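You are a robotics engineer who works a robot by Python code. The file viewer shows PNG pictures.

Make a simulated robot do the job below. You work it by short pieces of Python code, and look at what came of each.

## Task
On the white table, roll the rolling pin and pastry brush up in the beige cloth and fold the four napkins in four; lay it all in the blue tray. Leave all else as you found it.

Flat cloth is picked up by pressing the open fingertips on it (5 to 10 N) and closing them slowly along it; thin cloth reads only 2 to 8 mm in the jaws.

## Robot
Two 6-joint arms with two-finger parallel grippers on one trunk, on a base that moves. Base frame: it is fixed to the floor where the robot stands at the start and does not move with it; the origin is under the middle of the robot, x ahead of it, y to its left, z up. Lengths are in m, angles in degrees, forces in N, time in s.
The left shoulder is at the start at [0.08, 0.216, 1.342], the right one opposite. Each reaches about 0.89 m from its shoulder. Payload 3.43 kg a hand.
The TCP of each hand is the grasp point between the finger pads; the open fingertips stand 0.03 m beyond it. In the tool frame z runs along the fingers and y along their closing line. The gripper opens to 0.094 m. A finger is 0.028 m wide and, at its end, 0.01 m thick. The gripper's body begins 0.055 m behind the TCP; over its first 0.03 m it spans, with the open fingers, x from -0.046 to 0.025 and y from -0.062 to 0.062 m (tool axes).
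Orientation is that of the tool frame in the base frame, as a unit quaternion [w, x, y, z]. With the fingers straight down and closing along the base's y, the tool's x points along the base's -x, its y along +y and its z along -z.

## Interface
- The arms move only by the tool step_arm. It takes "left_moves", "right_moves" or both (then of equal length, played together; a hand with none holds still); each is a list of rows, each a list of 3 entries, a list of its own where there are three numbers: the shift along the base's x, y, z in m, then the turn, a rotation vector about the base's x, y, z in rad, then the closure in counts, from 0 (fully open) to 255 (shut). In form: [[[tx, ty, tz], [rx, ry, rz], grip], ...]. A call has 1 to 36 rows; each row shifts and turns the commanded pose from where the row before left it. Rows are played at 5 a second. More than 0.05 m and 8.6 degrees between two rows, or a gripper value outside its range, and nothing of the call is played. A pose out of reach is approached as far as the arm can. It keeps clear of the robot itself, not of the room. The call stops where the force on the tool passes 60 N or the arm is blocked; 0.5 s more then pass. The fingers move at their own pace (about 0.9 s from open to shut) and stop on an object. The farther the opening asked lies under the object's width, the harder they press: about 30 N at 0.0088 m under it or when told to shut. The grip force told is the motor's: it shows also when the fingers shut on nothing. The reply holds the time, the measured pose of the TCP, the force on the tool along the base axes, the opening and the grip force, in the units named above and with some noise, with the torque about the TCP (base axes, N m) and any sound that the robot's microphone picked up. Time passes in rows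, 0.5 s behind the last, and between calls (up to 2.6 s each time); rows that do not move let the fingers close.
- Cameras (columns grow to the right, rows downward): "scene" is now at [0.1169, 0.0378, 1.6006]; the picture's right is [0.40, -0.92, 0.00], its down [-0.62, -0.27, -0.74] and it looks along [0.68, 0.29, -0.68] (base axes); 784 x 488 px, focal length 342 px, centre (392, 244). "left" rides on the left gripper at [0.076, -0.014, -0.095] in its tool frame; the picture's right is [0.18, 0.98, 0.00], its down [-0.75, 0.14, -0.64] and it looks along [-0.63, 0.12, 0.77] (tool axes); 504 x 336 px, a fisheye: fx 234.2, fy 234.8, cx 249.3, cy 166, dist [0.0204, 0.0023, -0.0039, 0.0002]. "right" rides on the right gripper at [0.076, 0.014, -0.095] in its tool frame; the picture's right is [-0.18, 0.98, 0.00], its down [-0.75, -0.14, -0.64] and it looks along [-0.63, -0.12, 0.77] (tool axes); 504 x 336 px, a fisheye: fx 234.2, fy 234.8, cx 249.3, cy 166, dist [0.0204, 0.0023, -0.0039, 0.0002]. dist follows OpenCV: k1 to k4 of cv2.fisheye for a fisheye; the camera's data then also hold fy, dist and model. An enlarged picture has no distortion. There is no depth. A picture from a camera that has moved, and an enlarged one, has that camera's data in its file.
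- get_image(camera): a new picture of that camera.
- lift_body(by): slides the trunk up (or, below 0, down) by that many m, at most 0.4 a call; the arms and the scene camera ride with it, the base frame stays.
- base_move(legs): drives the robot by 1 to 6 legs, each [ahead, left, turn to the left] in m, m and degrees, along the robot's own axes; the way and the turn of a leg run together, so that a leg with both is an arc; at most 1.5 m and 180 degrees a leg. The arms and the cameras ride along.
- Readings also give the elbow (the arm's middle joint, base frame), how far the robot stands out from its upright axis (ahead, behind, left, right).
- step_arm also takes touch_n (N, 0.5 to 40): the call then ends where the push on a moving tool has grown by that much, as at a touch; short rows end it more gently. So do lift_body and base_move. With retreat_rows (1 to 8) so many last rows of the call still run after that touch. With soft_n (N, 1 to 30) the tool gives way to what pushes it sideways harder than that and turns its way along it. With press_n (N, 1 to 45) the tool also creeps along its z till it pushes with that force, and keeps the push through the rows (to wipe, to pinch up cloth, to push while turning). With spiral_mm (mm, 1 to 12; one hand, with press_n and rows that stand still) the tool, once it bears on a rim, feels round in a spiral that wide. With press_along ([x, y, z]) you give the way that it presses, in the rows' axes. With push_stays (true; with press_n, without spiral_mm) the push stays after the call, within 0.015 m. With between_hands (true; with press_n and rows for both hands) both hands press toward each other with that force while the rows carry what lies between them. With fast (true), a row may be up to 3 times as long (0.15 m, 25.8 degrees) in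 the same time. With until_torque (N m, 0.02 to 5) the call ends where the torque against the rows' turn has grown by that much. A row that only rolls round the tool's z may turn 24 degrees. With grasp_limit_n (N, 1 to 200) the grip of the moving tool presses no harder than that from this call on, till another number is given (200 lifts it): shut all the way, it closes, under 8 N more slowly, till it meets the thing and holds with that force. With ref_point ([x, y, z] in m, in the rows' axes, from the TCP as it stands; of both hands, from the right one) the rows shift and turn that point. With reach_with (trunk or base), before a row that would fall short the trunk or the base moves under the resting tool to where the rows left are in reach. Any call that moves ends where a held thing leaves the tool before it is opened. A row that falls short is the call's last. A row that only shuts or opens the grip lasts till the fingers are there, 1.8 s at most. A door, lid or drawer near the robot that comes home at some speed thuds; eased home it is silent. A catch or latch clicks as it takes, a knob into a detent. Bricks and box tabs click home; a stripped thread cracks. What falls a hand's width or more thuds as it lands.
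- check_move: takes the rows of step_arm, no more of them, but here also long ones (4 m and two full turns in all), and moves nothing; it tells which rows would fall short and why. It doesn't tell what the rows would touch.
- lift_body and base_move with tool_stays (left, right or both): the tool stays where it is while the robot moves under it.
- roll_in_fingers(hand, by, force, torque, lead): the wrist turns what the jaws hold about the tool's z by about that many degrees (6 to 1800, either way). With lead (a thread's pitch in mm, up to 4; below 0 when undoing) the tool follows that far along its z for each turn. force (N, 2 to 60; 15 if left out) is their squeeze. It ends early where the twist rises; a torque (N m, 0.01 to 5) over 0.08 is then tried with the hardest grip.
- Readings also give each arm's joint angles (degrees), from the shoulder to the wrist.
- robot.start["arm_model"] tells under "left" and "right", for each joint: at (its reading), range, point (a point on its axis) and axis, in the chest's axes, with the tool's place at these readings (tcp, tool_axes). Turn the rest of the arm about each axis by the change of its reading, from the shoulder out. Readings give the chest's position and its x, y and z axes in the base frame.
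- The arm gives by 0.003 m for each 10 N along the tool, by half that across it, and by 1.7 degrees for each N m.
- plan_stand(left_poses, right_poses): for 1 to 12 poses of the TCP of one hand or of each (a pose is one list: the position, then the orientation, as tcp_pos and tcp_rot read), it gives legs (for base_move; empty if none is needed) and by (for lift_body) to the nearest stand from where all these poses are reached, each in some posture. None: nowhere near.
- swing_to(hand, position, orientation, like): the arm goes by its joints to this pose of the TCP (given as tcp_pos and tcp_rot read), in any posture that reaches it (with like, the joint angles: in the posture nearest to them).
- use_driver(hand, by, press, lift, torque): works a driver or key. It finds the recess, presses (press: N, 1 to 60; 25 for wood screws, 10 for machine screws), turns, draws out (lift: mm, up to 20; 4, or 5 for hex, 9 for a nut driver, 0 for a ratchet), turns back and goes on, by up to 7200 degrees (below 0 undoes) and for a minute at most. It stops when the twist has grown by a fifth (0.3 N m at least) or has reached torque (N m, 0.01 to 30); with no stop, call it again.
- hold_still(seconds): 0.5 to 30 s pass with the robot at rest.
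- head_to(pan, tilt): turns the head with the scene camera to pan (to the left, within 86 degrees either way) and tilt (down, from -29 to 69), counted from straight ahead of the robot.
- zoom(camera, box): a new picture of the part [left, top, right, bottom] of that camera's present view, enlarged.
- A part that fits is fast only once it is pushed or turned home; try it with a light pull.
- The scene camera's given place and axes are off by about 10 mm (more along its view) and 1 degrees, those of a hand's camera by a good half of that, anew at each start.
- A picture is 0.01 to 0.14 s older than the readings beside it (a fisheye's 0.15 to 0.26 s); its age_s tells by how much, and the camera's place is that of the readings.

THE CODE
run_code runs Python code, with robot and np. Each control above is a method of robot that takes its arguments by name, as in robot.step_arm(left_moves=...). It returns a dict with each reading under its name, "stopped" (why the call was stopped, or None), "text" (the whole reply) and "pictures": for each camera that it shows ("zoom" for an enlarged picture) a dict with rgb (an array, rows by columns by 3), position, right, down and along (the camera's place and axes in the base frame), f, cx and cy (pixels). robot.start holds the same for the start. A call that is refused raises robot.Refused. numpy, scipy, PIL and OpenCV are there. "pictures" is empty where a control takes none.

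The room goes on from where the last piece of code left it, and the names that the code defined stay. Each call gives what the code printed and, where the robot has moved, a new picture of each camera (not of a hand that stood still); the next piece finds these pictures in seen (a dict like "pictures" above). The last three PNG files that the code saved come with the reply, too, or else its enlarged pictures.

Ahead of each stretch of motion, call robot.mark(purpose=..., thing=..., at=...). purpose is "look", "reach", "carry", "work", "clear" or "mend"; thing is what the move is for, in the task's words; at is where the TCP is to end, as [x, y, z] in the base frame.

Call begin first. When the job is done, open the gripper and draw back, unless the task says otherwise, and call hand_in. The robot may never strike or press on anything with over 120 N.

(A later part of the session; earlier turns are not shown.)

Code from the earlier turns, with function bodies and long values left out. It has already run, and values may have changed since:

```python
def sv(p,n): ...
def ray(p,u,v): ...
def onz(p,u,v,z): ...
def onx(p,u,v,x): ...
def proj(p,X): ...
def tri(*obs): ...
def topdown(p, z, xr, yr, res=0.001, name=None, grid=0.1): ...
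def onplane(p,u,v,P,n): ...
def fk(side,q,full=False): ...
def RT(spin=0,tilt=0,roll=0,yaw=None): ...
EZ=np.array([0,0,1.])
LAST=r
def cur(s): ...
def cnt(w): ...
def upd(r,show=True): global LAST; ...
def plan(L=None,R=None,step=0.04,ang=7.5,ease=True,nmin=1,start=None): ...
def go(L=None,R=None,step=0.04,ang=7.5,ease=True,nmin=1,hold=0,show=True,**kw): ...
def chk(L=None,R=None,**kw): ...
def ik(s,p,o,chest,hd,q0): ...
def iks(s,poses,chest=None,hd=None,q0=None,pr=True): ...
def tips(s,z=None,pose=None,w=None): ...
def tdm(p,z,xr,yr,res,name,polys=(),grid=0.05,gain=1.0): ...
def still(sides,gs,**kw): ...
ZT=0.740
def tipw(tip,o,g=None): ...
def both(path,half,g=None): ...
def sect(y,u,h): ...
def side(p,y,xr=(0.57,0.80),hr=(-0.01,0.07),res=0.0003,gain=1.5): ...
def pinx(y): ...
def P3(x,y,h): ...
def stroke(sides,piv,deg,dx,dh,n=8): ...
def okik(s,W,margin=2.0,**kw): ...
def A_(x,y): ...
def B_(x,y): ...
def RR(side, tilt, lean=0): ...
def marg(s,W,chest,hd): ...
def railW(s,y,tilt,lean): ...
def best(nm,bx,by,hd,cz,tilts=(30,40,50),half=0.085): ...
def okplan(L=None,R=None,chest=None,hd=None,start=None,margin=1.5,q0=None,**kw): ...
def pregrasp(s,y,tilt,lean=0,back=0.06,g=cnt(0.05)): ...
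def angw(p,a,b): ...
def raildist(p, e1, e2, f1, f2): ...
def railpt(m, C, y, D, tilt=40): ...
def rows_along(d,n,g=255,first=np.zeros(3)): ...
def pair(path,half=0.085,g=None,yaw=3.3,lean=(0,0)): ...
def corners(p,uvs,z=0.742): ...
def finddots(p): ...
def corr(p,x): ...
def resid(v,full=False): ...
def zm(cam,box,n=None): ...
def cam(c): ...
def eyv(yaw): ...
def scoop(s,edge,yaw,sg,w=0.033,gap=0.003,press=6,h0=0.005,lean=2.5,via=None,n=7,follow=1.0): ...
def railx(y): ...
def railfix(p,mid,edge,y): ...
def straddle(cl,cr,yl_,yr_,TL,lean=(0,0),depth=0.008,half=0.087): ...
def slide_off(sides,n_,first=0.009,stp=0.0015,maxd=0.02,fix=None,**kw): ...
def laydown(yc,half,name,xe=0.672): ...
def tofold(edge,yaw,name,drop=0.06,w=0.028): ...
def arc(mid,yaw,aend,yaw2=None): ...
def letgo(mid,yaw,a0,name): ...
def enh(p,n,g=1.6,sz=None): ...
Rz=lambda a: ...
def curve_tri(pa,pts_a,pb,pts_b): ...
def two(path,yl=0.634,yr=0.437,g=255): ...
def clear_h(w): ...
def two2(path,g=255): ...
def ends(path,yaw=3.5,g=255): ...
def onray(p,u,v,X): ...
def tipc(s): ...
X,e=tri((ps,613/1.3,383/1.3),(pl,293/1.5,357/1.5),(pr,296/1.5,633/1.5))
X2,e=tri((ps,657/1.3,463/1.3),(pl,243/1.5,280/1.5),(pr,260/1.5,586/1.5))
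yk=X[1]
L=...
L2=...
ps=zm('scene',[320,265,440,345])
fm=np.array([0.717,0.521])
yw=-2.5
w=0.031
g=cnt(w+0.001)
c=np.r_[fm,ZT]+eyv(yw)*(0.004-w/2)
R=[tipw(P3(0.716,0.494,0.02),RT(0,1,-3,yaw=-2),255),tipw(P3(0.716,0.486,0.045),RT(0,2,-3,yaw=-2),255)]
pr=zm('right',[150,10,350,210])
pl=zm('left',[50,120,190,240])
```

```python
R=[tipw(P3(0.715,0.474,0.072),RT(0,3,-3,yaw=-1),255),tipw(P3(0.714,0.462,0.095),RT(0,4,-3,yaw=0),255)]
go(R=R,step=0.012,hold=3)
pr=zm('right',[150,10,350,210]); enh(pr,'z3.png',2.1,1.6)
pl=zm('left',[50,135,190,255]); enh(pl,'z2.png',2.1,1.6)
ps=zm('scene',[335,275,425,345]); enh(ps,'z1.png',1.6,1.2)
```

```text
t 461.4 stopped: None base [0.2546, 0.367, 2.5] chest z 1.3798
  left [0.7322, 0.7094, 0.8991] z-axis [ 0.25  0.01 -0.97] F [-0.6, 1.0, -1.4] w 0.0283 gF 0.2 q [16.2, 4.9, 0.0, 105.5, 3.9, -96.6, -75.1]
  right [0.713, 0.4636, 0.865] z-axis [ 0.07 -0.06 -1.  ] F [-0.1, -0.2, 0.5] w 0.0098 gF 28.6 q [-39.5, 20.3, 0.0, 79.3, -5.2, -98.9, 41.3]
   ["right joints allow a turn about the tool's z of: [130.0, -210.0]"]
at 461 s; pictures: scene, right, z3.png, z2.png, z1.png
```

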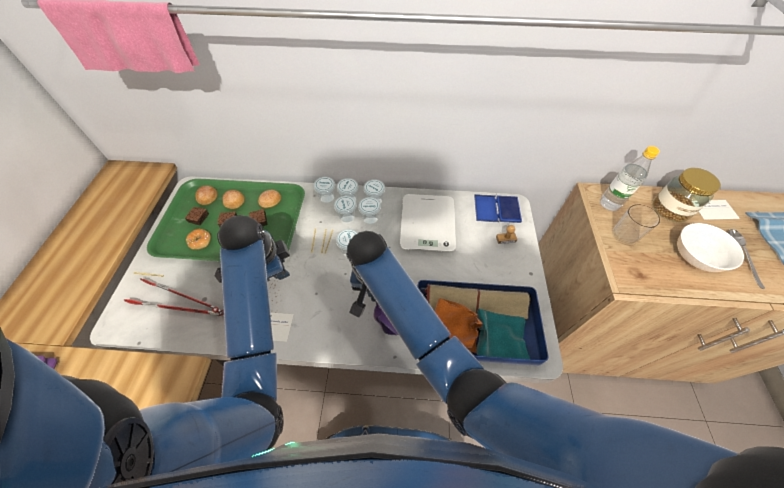

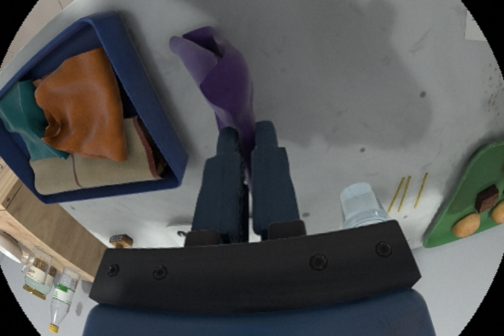

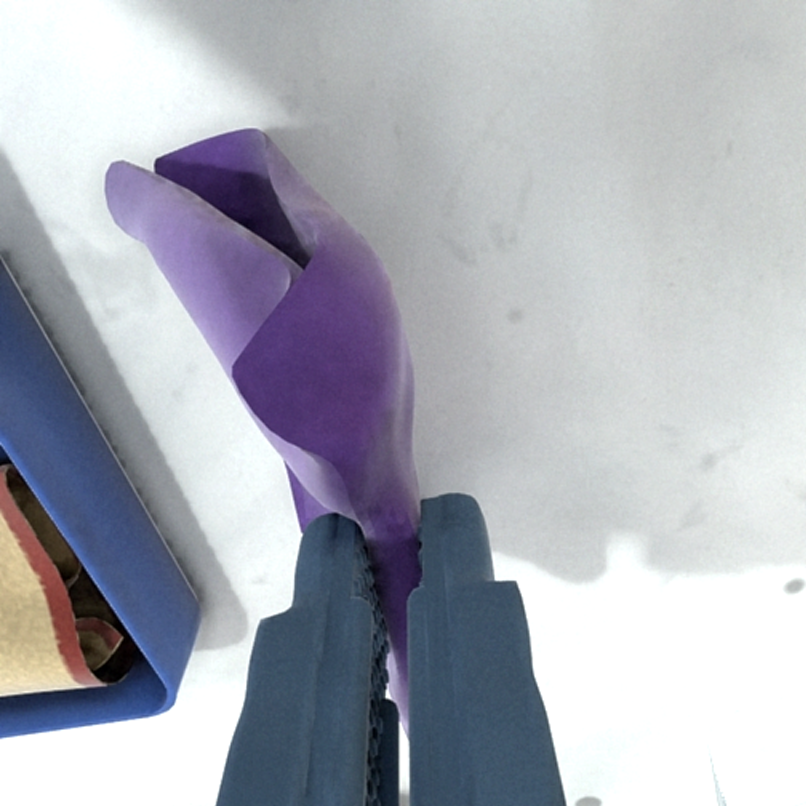

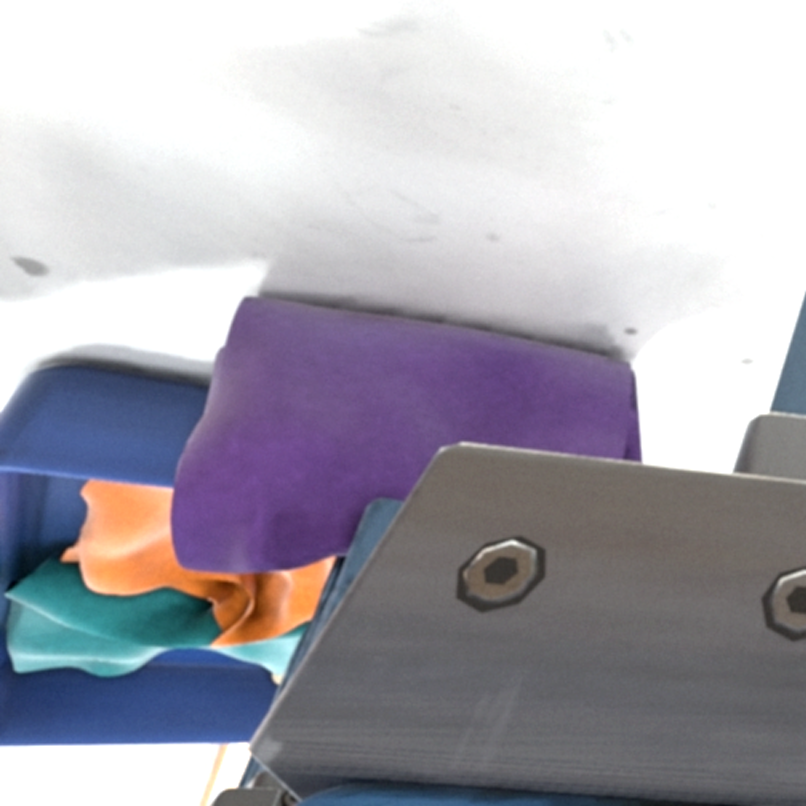

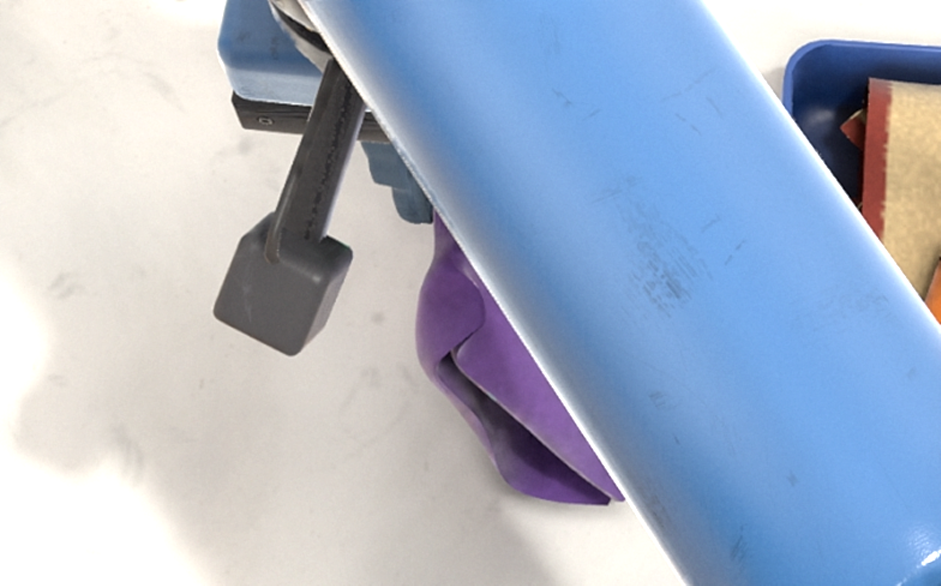

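```python
R=[tipw(P3(0.713,0.452,0.118),RT(0,5,-2,yaw=1),255),tipw(P3(0.712,0.445,0.137),RT(0,6,-2,yaw=2),255)]
go(R=R,step=0.012,hold=4)
pr=zm('right',[150,10,350,210]); enh(pr,'z3.png',2.1,1.6)
pl=zm('left',[40,150,180,270]); enh(pl,'z2.png',2.1,1.6)
ps=zm('scene',[335,275,425,345]); enh(ps,'z1.png',1.6,1.2)
```

```text
t 463.3 stopped: None base [0.2546, 0.367, 2.5] chest z 1.3798
  left [0.7322, 0.7094, 0.8992] z-axis [ 0.25  0.01 -0.97] F [-0.6, 1.0, -1.4] w 0.0283 gF 0.1 q [16.2, 4.9, 0.0, 105.5, 3.9, -96.6, -75.1]
  right [0.7085, 0.4463, 0.9072] z-axis [ 0.11 -0.02 -0.99] F [-0.5, -0.7, 0.6] w 0.0098 gF 28.6 q [-38.3, 17.1, 0.0, 91.6, -5.2, -104.9, 37.2]
   ["right joints allow a turn about the tool's z of: [130.0, -210.0]"]
at 464 s; pictures: scene, right, z3.png, z2.png, z1.png
```

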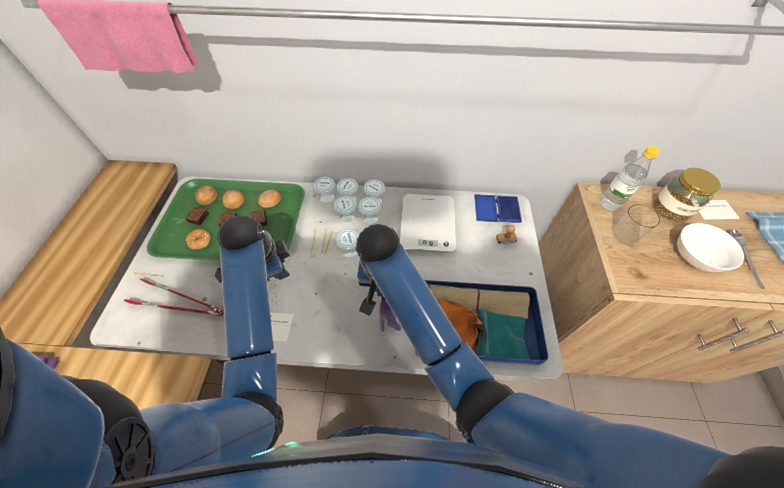

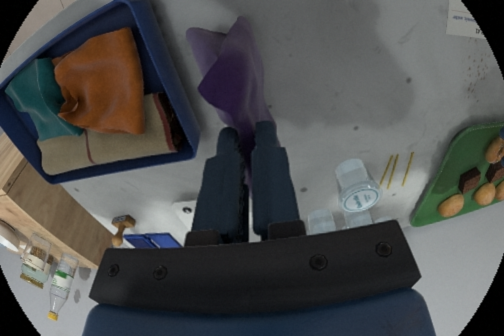

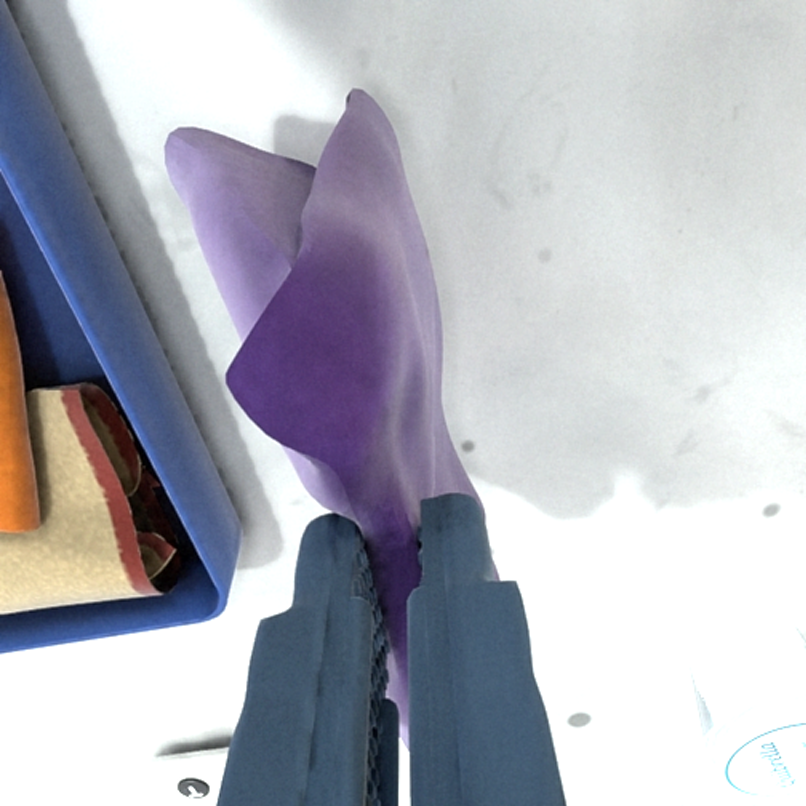

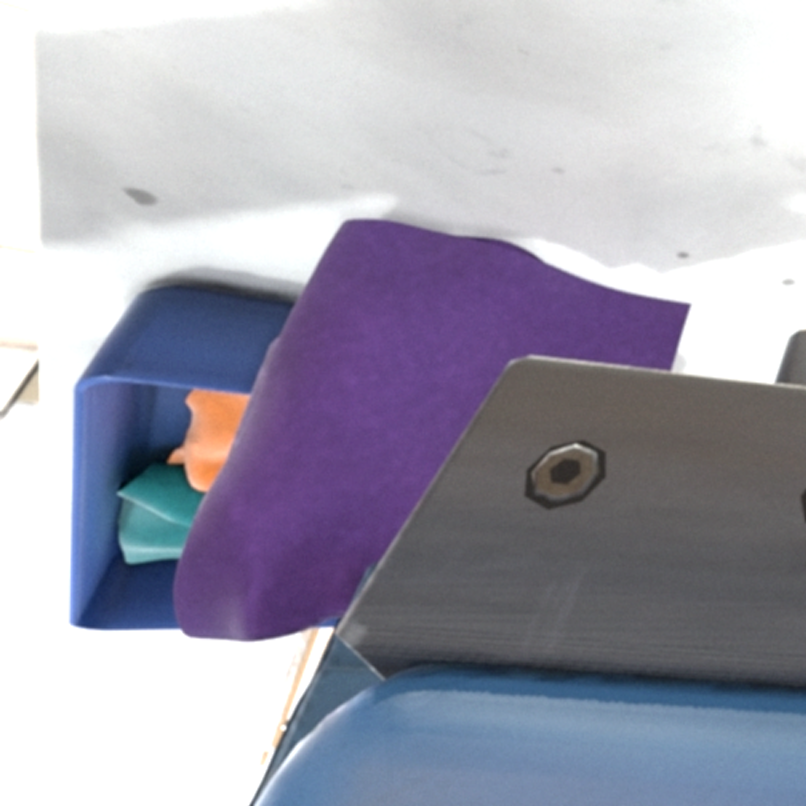

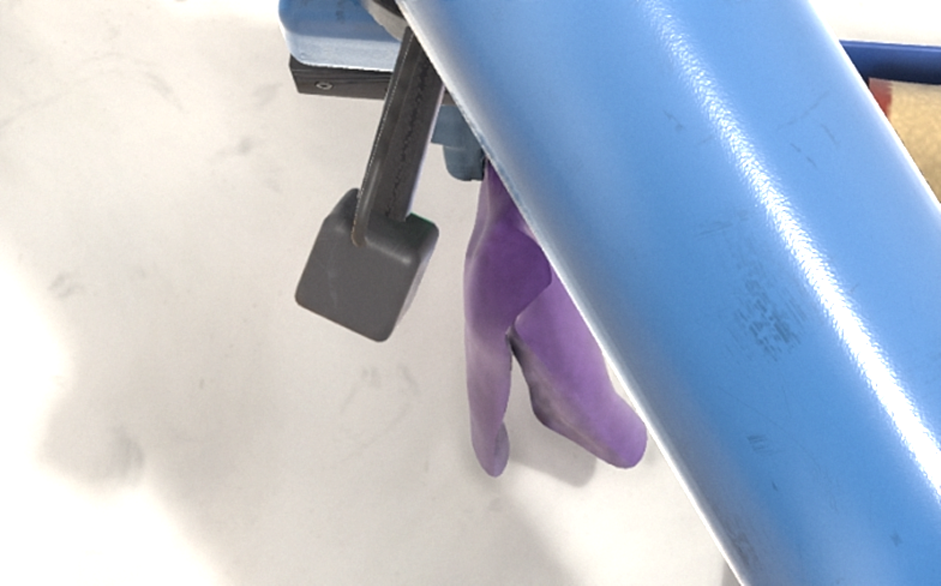

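```python
print(tipc('right'))
print(tri((ps,492/1.2,475/1.2),(pr,355/1.6,90/1.6),(pl,347/1.6,220/1.6)))
print(tri((ps,630/1.2,466/1.2),(pr,178/1.6,130/1.6)))
print(tri((ps,548/1.2,428/1.2),(pr,315/1.6,166/1.6)))
print(tri((ps,550/1.2,275/1.2),(pr,226/1.6,375/1.6)))
print(onplane(pl,690/1.6,305/1.6,[0.77,0.46,0.76],np.array([0,1.,0])))
p=zm('scene',[405,265,565,375]); tdm(p,ZT+0.015,(0.58,0.84),(0.02,0.38),0.0004,'td.png',gain=1.3)
```

```text
[0.7117 0.4456 0.8774]
(array([0.6562, 0.443 , 0.7549]), array([0.0017, 0.002 , 0.0008]))
(array([0.6535, 0.4021, 0.7863]), array([0.0005, 0.0005]))
(array([0.6687, 0.4289, 0.7684]), array([0.0002, 0.0002]))
(array([0.6671, 0.4273, 0.8868]), array([0.0014, 0.0014]))
[0.7777 0.46   0.7646]
at 464 s; pictures: td.png
```

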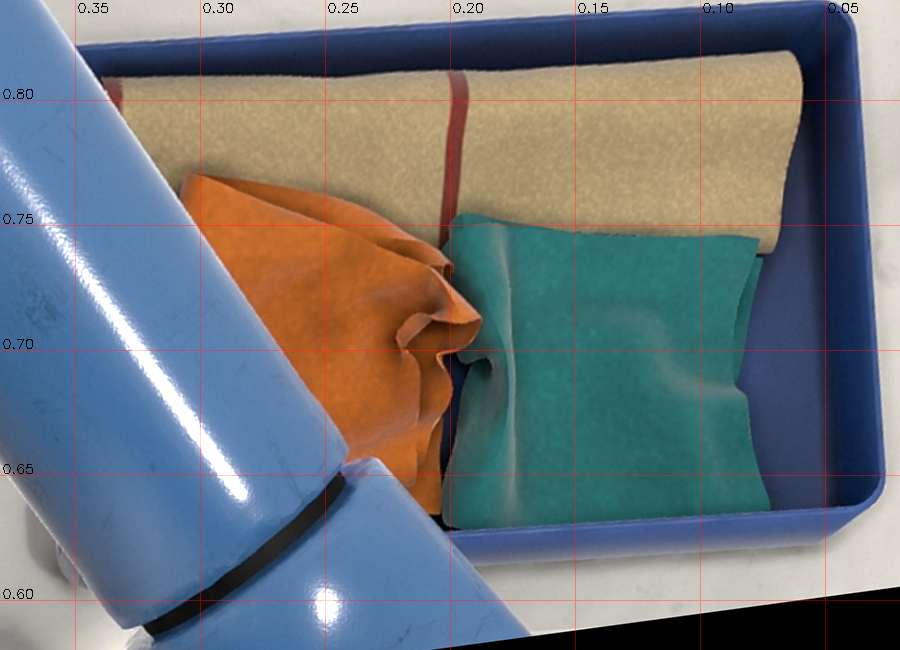

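```python
R=[tipw(P3(0.708,0.42,0.18),RT(0,9,0,yaw=3),255),tipw(P3(0.70,0.27,0.19),RT(0,12,0,yaw=3.5),255),tipw(P3(0.698,0.11,0.18),RT(0,11,-2,yaw=3.5),255),tipw(P3(0.698,0.064,0.15),RT(0,7,-5,yaw=3.5),255)]
R2=[tipw(P3(0.698,0.064,0.134),RT(0,5,-7,yaw=3.5),255),tipw(P3(0.697,0.080,0.117),RT(0,4,-10,yaw=3.5),255),tipw(P3(0.695,0.113,0.088),RT(0,2,-15,yaw=3.5),255),tipw(P3(0.693,0.148,0.056),RT(0,0,-20,yaw=3.5),255),tipw(P3(0.692,0.166,0.033),RT(0,0,-22,yaw=3.5),255)]
assert okplan(None,R+R2,step=0.03)
go(R=R,step=0.035,hold=1,show=False)
go(R=R2,step=0.018,hold=1)
pr=zm('right',[100,0,380,230]); enh(pr,'z3.png',2.0,1.6)
ps=zm('scene',[445,280,565,375]); enh(ps,'z1.png',1.5,1.3)
```

```text
right rows 21 min margin 3.0 at row 5 [0.697 0.346 0.957] [ -28.    7.  115.   -5. -112.   25.] max joint step 7
t 470.2 stopped: None base [0.2546, 0.367, 2.5] chest z 1.3798
  left [0.7322, 0.7093, 0.8992] z-axis [ 0.25  0.01 -0.97] F [-0.8, 0.4, -1.3] w 0.0283 gF 0.0 q [16.2, 4.9, 0.0, 105.5, 3.9, -96.6, -75.1]
  right [0.6909, 0.1777, 0.8005] z-axis [ 0.02 -0.37 -0.93] F [0.9, -0.6, 2.1] w 0.0101 gF 29.2 q [-13.7, 0.3, 0.0, 91.5, -21.6, -96.5, 11.5]
   ["right joints allow a turn about the tool's z of: [160.0, -180.0]"]
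at 470 s; pictures: scene, right, z3.png, z1.png
```

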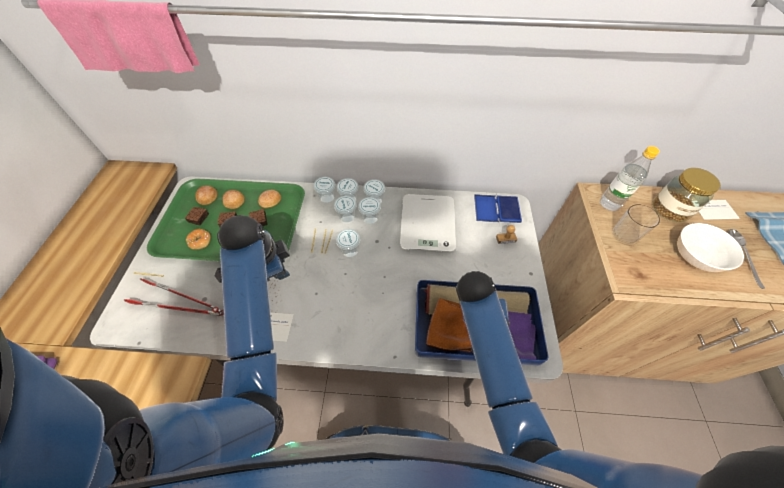

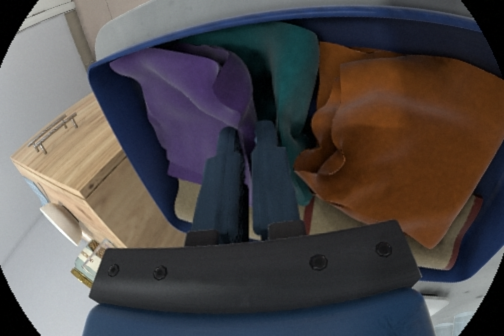

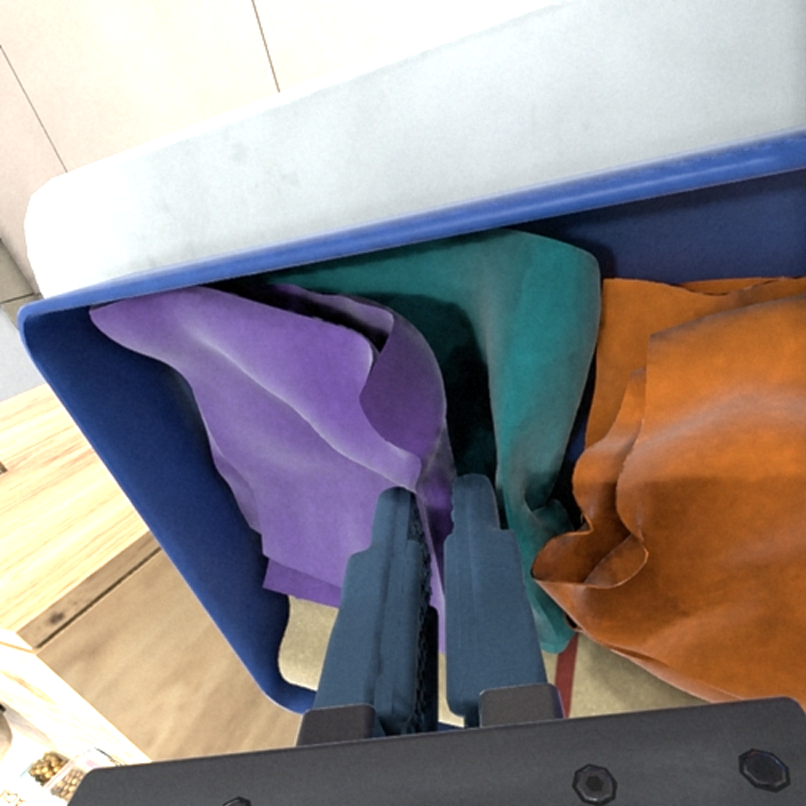

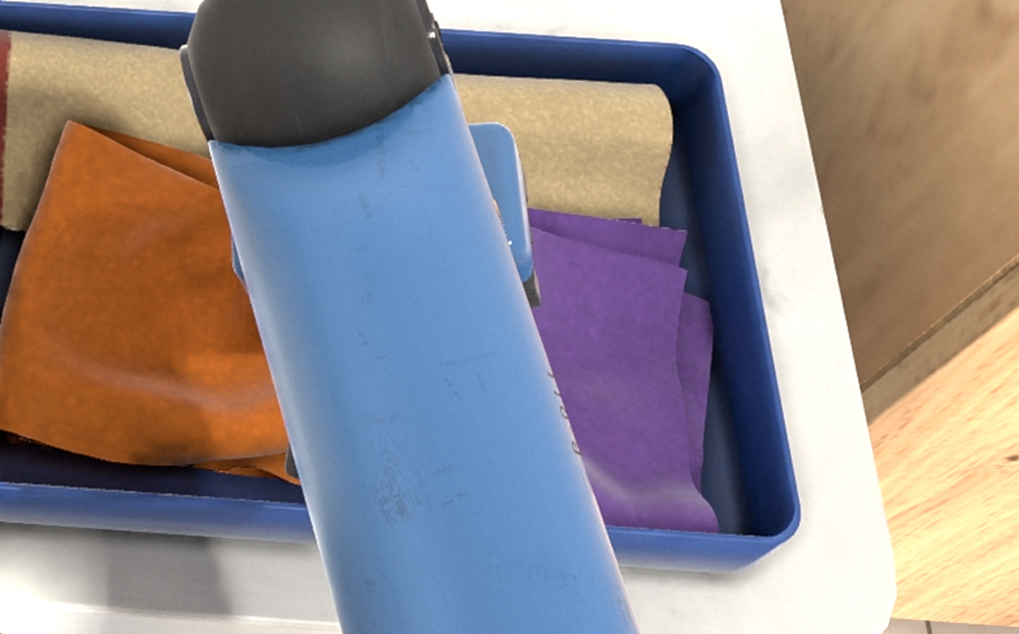

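```python
robot.mark(purpose='clear',thing='purple napkin',at=[0.68,0.06,0.89])
g=cnt(0.018); still(['right'],[g])
R=[tipw(P3(0.686,0.178,0.034),RT(0,0,-14,yaw=3.5),g),tipw(P3(0.68,0.19,0.04),RT(0,0,-8,yaw=3.5),g)]
R2=[tipw(P3(0.68,0.185,0.08),RT(0,4,0),g),tipw(P3(0.68,0.10,0.12),RT(0,14,18),cnt(0.01))]
assert okplan(None,R+R2)
go(R=R,step=0.01,show=False); go(R=R2,hold=1)
pr=zm('right',[170,0,410,200]); enh(pr,'z3.png',2.0,1.6)
ps=zm('scene',[405,265,565,375]); enh(ps,'z1.png',1.5,1.4)
```

```text
t 470.9 stopped: None base [0.2546, 0.367, 2.5] chest z 1.3798
  left [0.7322, 0.7093, 0.8991] z-axis [ 0.25  0.01 -0.97] F [-0.9, 0.4, -1.2] w 0.0283 gF 0.0 q [16.2, 4.9, 0.0, 105.5, 3.9, -96.6, -75.1]
  right [0.6911, 0.1778, 0.8003] z-axis [ 0.02 -0.37 -0.93] F [1.4, -0.6, 2.2] w 0.0178 gF 0.0 q [-13.7, 0.3, 0.0, 91.4, -21.6, -96.4, 11.5]
   ["right joints allow a turn about the tool's z of: [160.0, -180.0]"]
   right rows 7 min margin 13.2 at row 7 [0.673 0.091 0.888] [  26.   -6.  114.   23. -102.  -19.] max joint step 12
t 474.1 stopped: None base [0.2546, 0.367, 2.5] chest z 1.3798
  left [0.7322, 0.7092, 0.8992] z-axis [ 0.25  0.01 -0.97] F [-0.9, -1.4, -2.1] w 0.0283 gF 0.0 q [16.2, 4.9, 0.0, 105.5, 3.9, -96.6, -75.1]
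  right [0.6731, 0.0903, 0.8876] z-axis [ 0.23  0.31 -0.92] F [0.2, -1.6, 0.8] w 0.0101 gF 0.2 q [27.0, -6.5, 0.0, 114.1, 23.0, -101.5, -19.4]
   ["right joints allow a turn about the tool's z of: [190.0, -150.0]"]
at 474 s; pictures: scene, right, z3.png, z1.png
```

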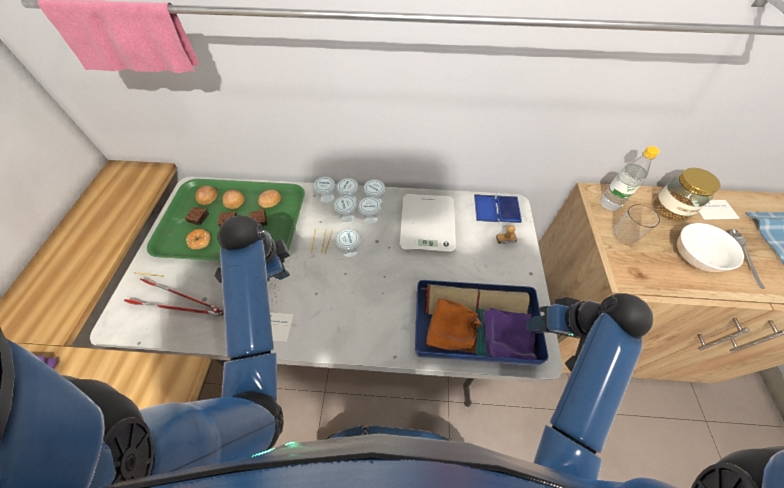

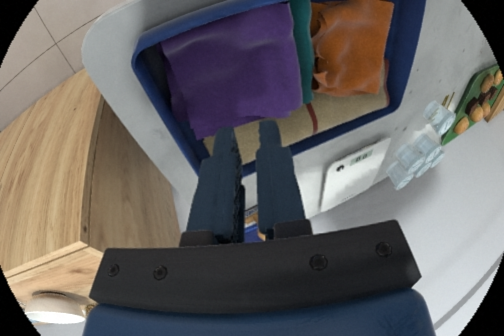

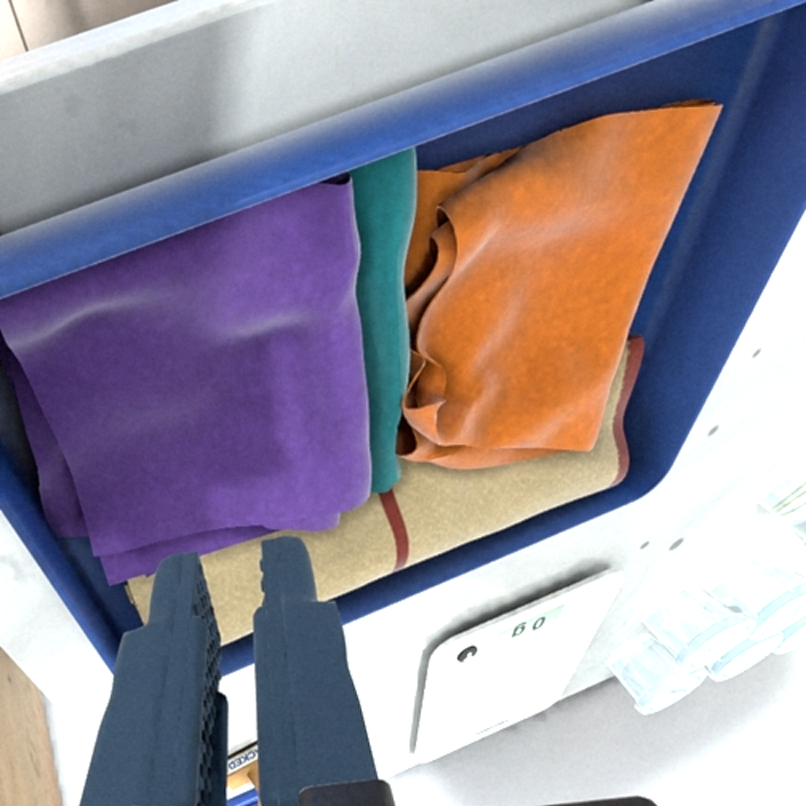

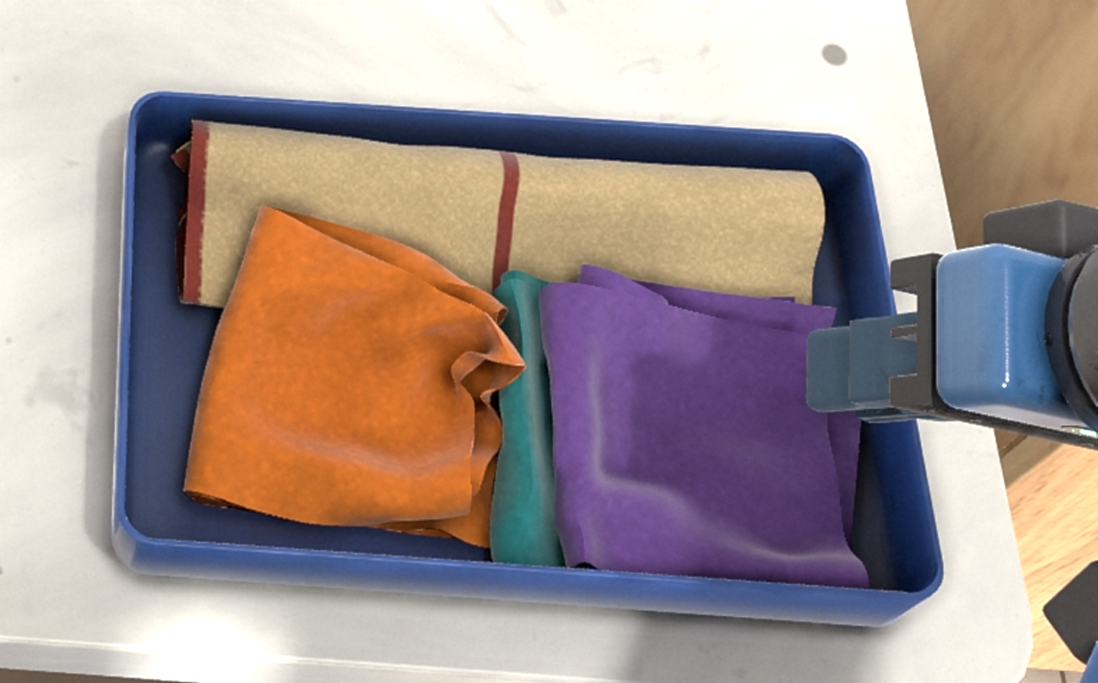

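```python
ps=zm('scene',[450,292,505,357]); enh(ps,'z1.png',1.4,1.5)
pr=zm('right',[290,20,380,110]); enh(pr,'z3.png',2.0,1.8)
```

```text
at 474 s; pictures: z1.png, z3.png
```

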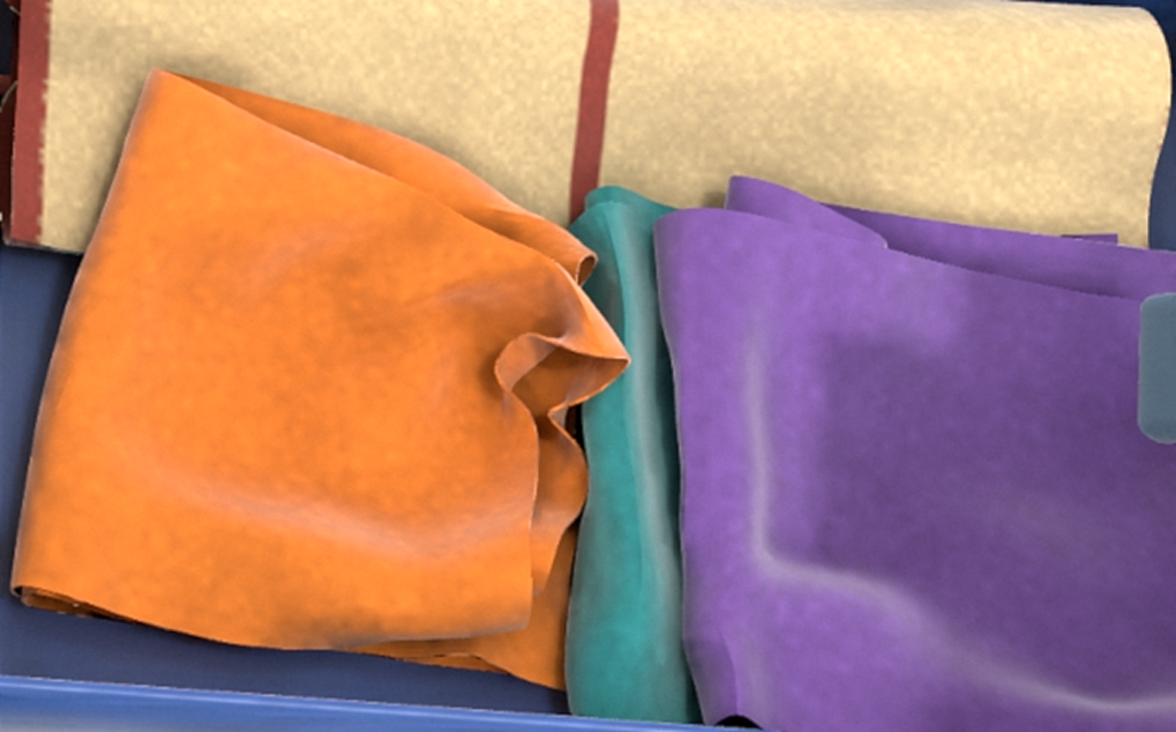

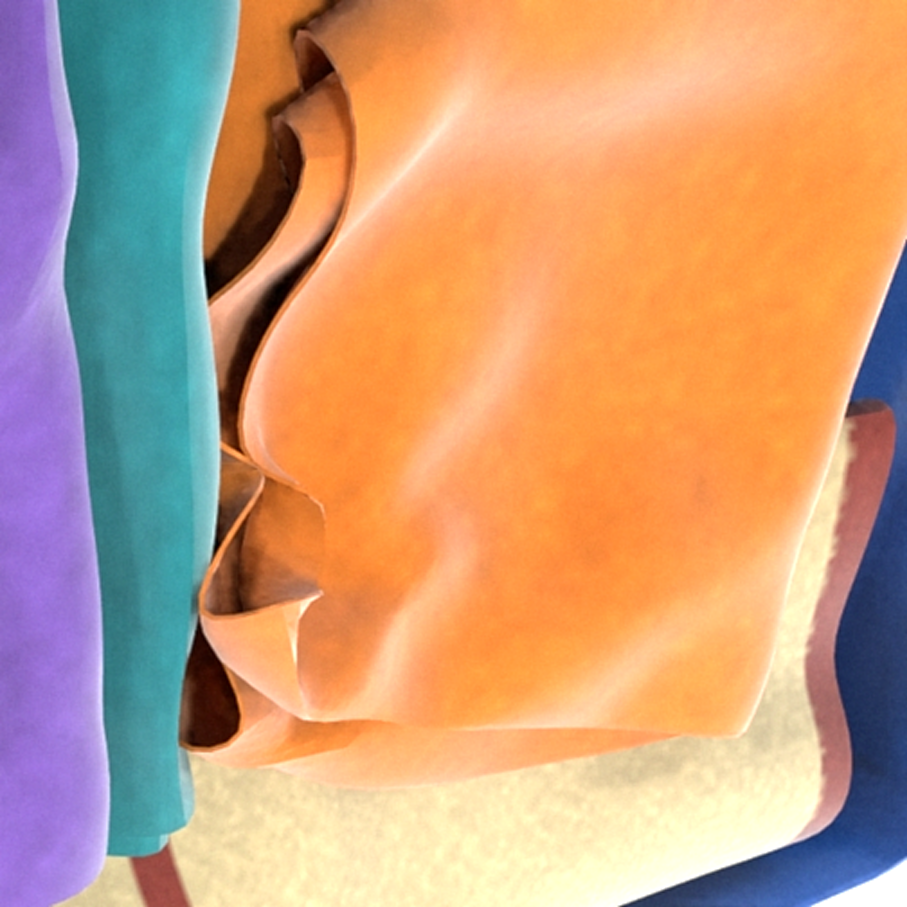

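```python
for nm,a,b in [('tipfold',(629,360),(203,612)),('curl',(535,337),(320,593)),('curl left',(497,370),(325,515)),('bottom far corner',(596,260),(190,748)),('top near',(528,627),(303,33)),('fold far',(155,71),(745,735)),('2nd',(550,411),(262,476))]:
    X,e=tri((ps,a[0]/1.5,a[1]/1.5),(pr,b[0]/1.8,b[1]/1.8)); print(nm,X.round(4),e.round(4))
```

```text
tipfold [0.7015 0.1967 0.7798] [0.0002 0.0002]
curl [0.7058 0.2171 0.7774] [0.0004 0.0004]
curl left [0.701  0.2237 0.767 ] [0.0005 0.0005]
bottom far corner [0.7284 0.2022 0.7725] [0.0004 0.0004]
top near [0.6447 0.2151 0.7592] [0.0001 0.0001]
fold far [0.7585 0.307  0.781 ] [0.0004 0.0004]
2nd [0.6922 0.2119 0.7676] [0.0001 0.0001]
at 474 s; pictures: none, as the robot has not moved
```

```python
robot.mark(purpose='work',thing='orange napkin: stroke its rumpled corner flat',at=[0.735,0.207,0.81])
g=cnt(0.006)
R=[tipw(P3(0.672,0.195,0.07),RT(0,6,6),g),tipw(P3(0.674,0.215,0.028),RT(0,0,0),g),tipw(P3(0.70,0.213,0.028),RT(0,0,0),g),tipw(P3(0.72,0.209,0.034),RT(0,0,0),g),tipw(P3(0.742,0.205,0.041),RT(0,0,0),g)]
R2=[tipw(P3(0.75,0.20,0.085),RT(5,6,5),g),tipw(P3(0.71,0.11,0.14),RT(25,18,16),cnt(0.02))]
assert okplan(None,R+R2)
go(R=R[:1],show=False); go(R=R[1:],step=0.013,show=False)
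robot.mark(purpose='clear',thing='orange napkin',at=[0.70,0.10,0.91])
go(R=R2,hold=1)
ps=zm('scene',[405,265,565,375]); enh(ps,'z1.png',1.4,1.4)
pr=zm('right',[200,0,440,200]); enh(pr,'z3.png',2.0,1.6)
```

```text
right rows 12 min margin 14.7 at row 1 [0.671 0.112 0.884] [  22.   -8.  115.   20. -100.  -15.] max joint step 12
t 479.9 stopped: None base [0.2546, 0.367, 2.5] chest z 1.3798
  left [0.7323, 0.7095, 0.899] z-axis [ 0.25  0.01 -0.97] F [-0.7, -0.7, -1.6] w 0.0283 gF 0.1 q [16.2, 4.9, 0.0, 105.5, 3.9, -96.6, -75.1]
  right [0.7005, 0.1017, 0.907] z-axis [ 0.3   0.28 -0.91] F [1.6, -0.7, 1.6] w 0.0185 gF 0.1 q [22.8, -4.9, 0.0, 115.9, 21.5, -98.9, -40.2]
   ["right joints allow a turn about the tool's z of: [210.0, -130.0]"]
at 480 s; pictures: scene, right, z1.png, z3.png
```

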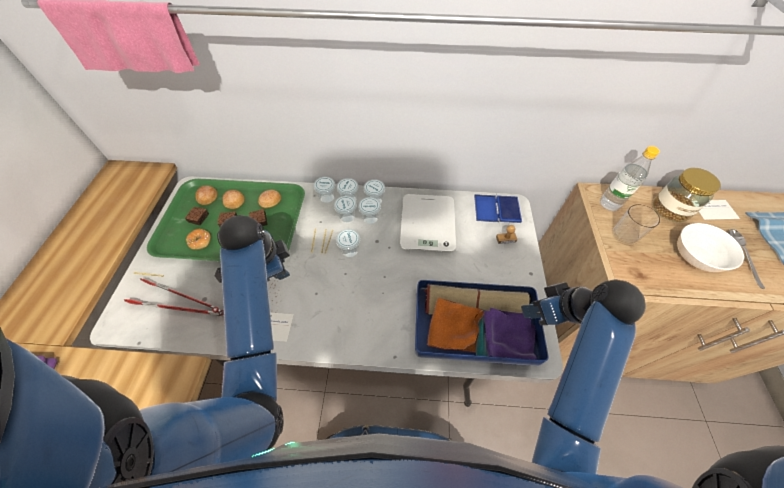

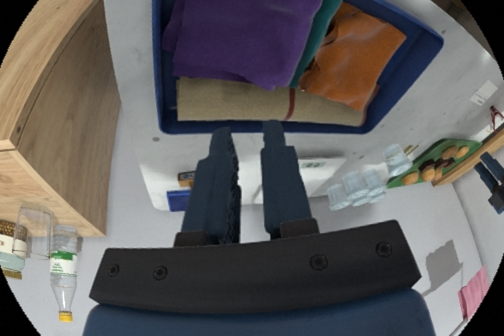

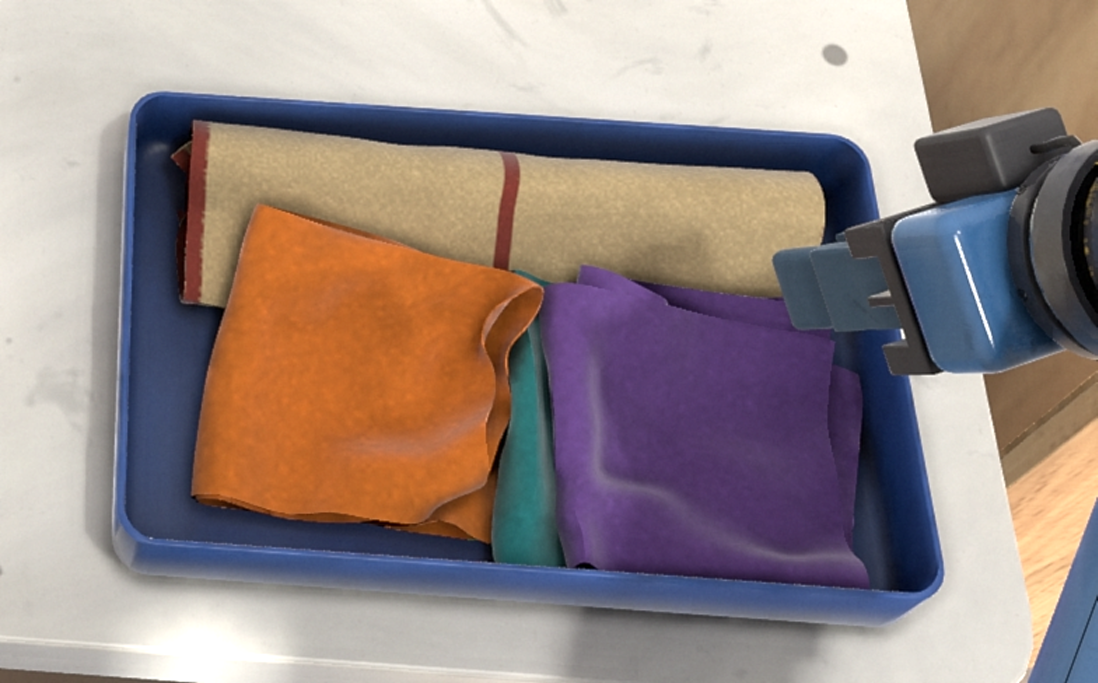

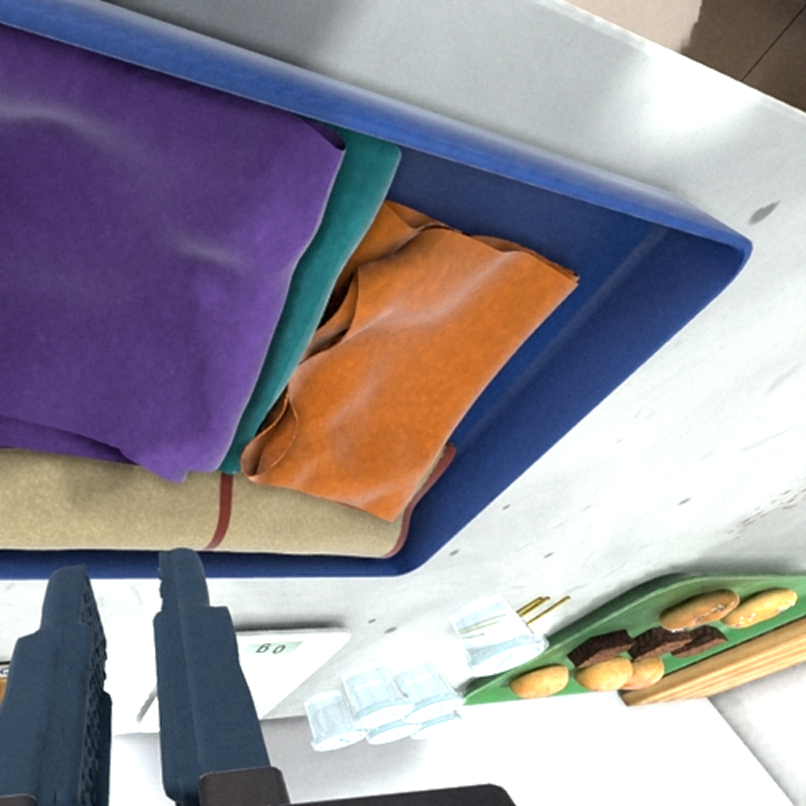

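```python
print([ (k,LAST[k]) for k in LAST if 'stand' in k or 'elbow' in k or 'reach' in k])
print(LAST['text'][:1500])
p=cam('scene')
for uv in [(92,345),(200,357),(400,369),(205,359),(195,400),(100,348)]: print(uv,onz(p,*uv,0.74).round(3),onz(p,*uv,0.77).round(3))
print(railx(1.097),railx(0.927))
for bx,by_,hd in [(0.28,0.52,10),(0.28,0.54,15),(0.29,0.53,20),(0.30,0.52,25),(0.31,0.50,30),(0.27,0.54,25)]:
    print(bx,by_,hd,best('pink',bx,by_,hd,1.48,tilts=(42,48)))
```

```text
[('left_elbow', [0.387, 0.606, 1.022]), ('right_elbow', [0.348, 0.152, 1.016]), ('stands out', [0.53, 0.4, 0.41, 0.4])]
t: 479.9
left_tcp_pos: [0.7323, 0.7095, 0.899]
left_tcp_rot: [0.106, 0.474, 0.871, 0.065]
left_ft_force: [-0.7, -0.7, -1.6]
left_moment: [0.14, -0.07, -0.09]
left_gripper_width: 0.0283
left_grasp_force: 0.1
left_joint angles: [16.2, 4.9, 0.0, 105.5, 3.9, -96.6, -75.1]
left_elbow: [0.387, 0.606, 1.022]
right_tcp_pos: [0.7005, 0.1017, 0.907]
right_tcp_rot: [0.18, -0.217, 0.954, 0.104]
right_ft_force: [1.6, -0.7, 1.6]
right_moment: [-0.02, 0.19, 0.09]
right_gripper_width: 0.0185
right_grasp_force: 0.1
right_joint angles: [22.8, -4.9, 0.0, 115.9, 21.5, -98.9, -40.2]
right_elbow: [0.348, 0.152, 1.016]
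right joints allow a turn about the tool's z of: [210.0, -130.0]
trunk travel left (down, up): [-0.711, 0.129]
robot x, y, heading: [0.2546, 0.367, 2.5]
stands out: [0.53, 0.4, 0.41, 0.4]
chest position: [0.2535, 0.3656, 1.3798]
chest axes: [[0.9989, 0.0461, -0.0003], [-0.0461, 0.9989, -0.0002], [0.0003, 0.0002, 1.0]]
head pan, tilt: [5.1, 55.9]
(92, 345) [0.527 1.183 0.74 ] [0.521 1.155 0.77 ]
(200, 357) [0.535 0.894 0.74 ] [0.529 0.876 0.77 ]
(400, 369) [0.574 0.389 0.74 ] [0.566 0.389 0.77 ]
(205, 359) [0.532 0.879 0.74 ] [0.526 0.862 0.77 ]
(195, 400) [0.439 0.861 0.74 ] [0.436 0.844 0.77 ]
(100, 348) [0.523 1.158 0.74 ] [0.517 1.131 0.77 ]
1.0003801843429487 1.0101823226689945
0.28 0.52 10 ['t42 L19(0) R-25(20)', 't48 L23(0) R-19(20)']
0.28 0.54 15 ['t42 L21(0) R20(20)', 't48 L24(0) R28(20)']
0.29 0.53 20 ['t42 L23(0) R28(20)', 't48 L27(0) R31(20)']
0.3 0.52 25 ['t42 L26(0) R24(20)', 't48 L29(0) R27(20)']
0.31 0.5 30 ['t42 L29(20) R21(20)', 't48 L32(20) R25(20)']
0.27 0.54 25 ['t42 L28(20) R25(20)', 't48 L32(20) R28(20)']
at 480 s; pictures: none, as the robot has not moved
```

```python
def seqW(s,y,TL,ln):
    return [tipw([railx(y)-0.16,y-0.03,1.27],RR(s,44,ln)),tipw([railx(y)-0.10,y,1.35],RR(s,46,ln)),pregrasp(s,y,TL,ln,back=0.055),pregrasp(s,y,TL,ln,back=-0.016),tipw([railx(y)-0.035,y,1.372],RR(s,TL+3,ln)),tipw([railx(y)-0.115,y-0.01,1.368],RR(s,57,ln)),tipw([railx(y)-0.16,y-0.04,1.29],RR(s,56,ln))]
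for bx,by_,hd in [(0.28,0.52,20),(0.28,0.53,25),(0.29,0.52,30),(0.27,0.53,30)]:
    for ln in (0,10,15):
        print(bx,by_,hd,ln,'L %.0f'%marg('left',seqW('left',1.097,44,0),[bx,by_,1.48],hd),'R %.0f'%marg('right',seqW('right',0.927,44,ln),[bx,by_,1.48],hd))
```

```text
0.28 0.52 20 0 L 16 R -55
0.28 0.52 20 10 L 16 R -12
0.28 0.52 20 15 L 16 R 19
0.28 0.53 25 0 L 18 R -12
0.28 0.53 25 10 L 18 R 18
0.28 0.53 25 15 L 18 R 21
0.29 0.52 30 0 L -12 R 12
0.29 0.52 30 10 L -12 R 16
0.29 0.52 30 15 L -12 R 18
0.27 0.53 30 0 L -19 R 13
0.27 0.53 30 10 L -19 R 17
0.27 0.53 30 15 L -19 R 19
at 480 s; pictures: none, as the robot has not moved
```

```python
TL=44; g=cnt(0.04)
robot.mark(purpose='reach',thing='pink napkin on the rail',at=[0.99,1.095,1.343])
upd(robot.lift_body(by=0.10),False)
b0=np.array(LAST['robot x, y, heading']); b1=np.array([0.28,0.53,25.0])
def back(w):
    Rr=Rz(b0[2]-b1[2]); return (np.r_[b0[:2],0]+Rr.apply(w[0]-np.r_[b1[:2],0]),Rr*w[1],g)
wl=back(seqW('left',1.097,TL,0)[0]); wr=back(seqW('right',0.927,TL,10)[0]); print(wl[0],wr[0])
L=[tipw([0.84,0.69,1.14],RT(-85,30,0),g),wl]
R=[tipw([0.82,0.33,1.13],RT(50,32,18),g),wr]
assert okplan(L,R)
go(L,R,show=False)
upd(robot.base_move(legs=[[0.062,0.153,22.5]]))
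aL=zm('left',[330,0,500,170],'a1.png'); aR=zm('right',[10,0,180,170],'a2.png')
```

```text
[0.9581 0.6555 1.2916] [0.9007 0.4897 1.2913]
   left rows 15 min margin 10.9 at row 9 [0.839 0.686 1.184] [  12.   22.  113.    8. -104.  -96.] max joint step 5
   right rows 15 min margin 14.5 at row 11 [0.847 0.399 1.214] [ -28.   27.  110.  -11. -101.  -35.] max joint step 7
t 487.3 stopped: None base [0.2757, 0.5288, 25.3] chest z 1.4798
  left [0.8172, 1.0709, 1.2911] z-axis [ 0.69  0.03 -0.72] F [-0.7, -0.5, -0.6] w 0.0406 gF 0.2 q [10.7, 42.0, 0.0, 94.6, 22.2, -97.2, -111.9]
  right [0.8273, 0.8953, 1.2909] z-axis [ 0.68  0.21 -0.71] F [2.0, -2.1, 0.4] w 0.0403 gF 0.1 q [-37.6, 44.8, 0.0, 87.7, -30.5, -96.4, -48.0]
at 487 s; pictures: scene, right, left, a1.png, a2.png
```

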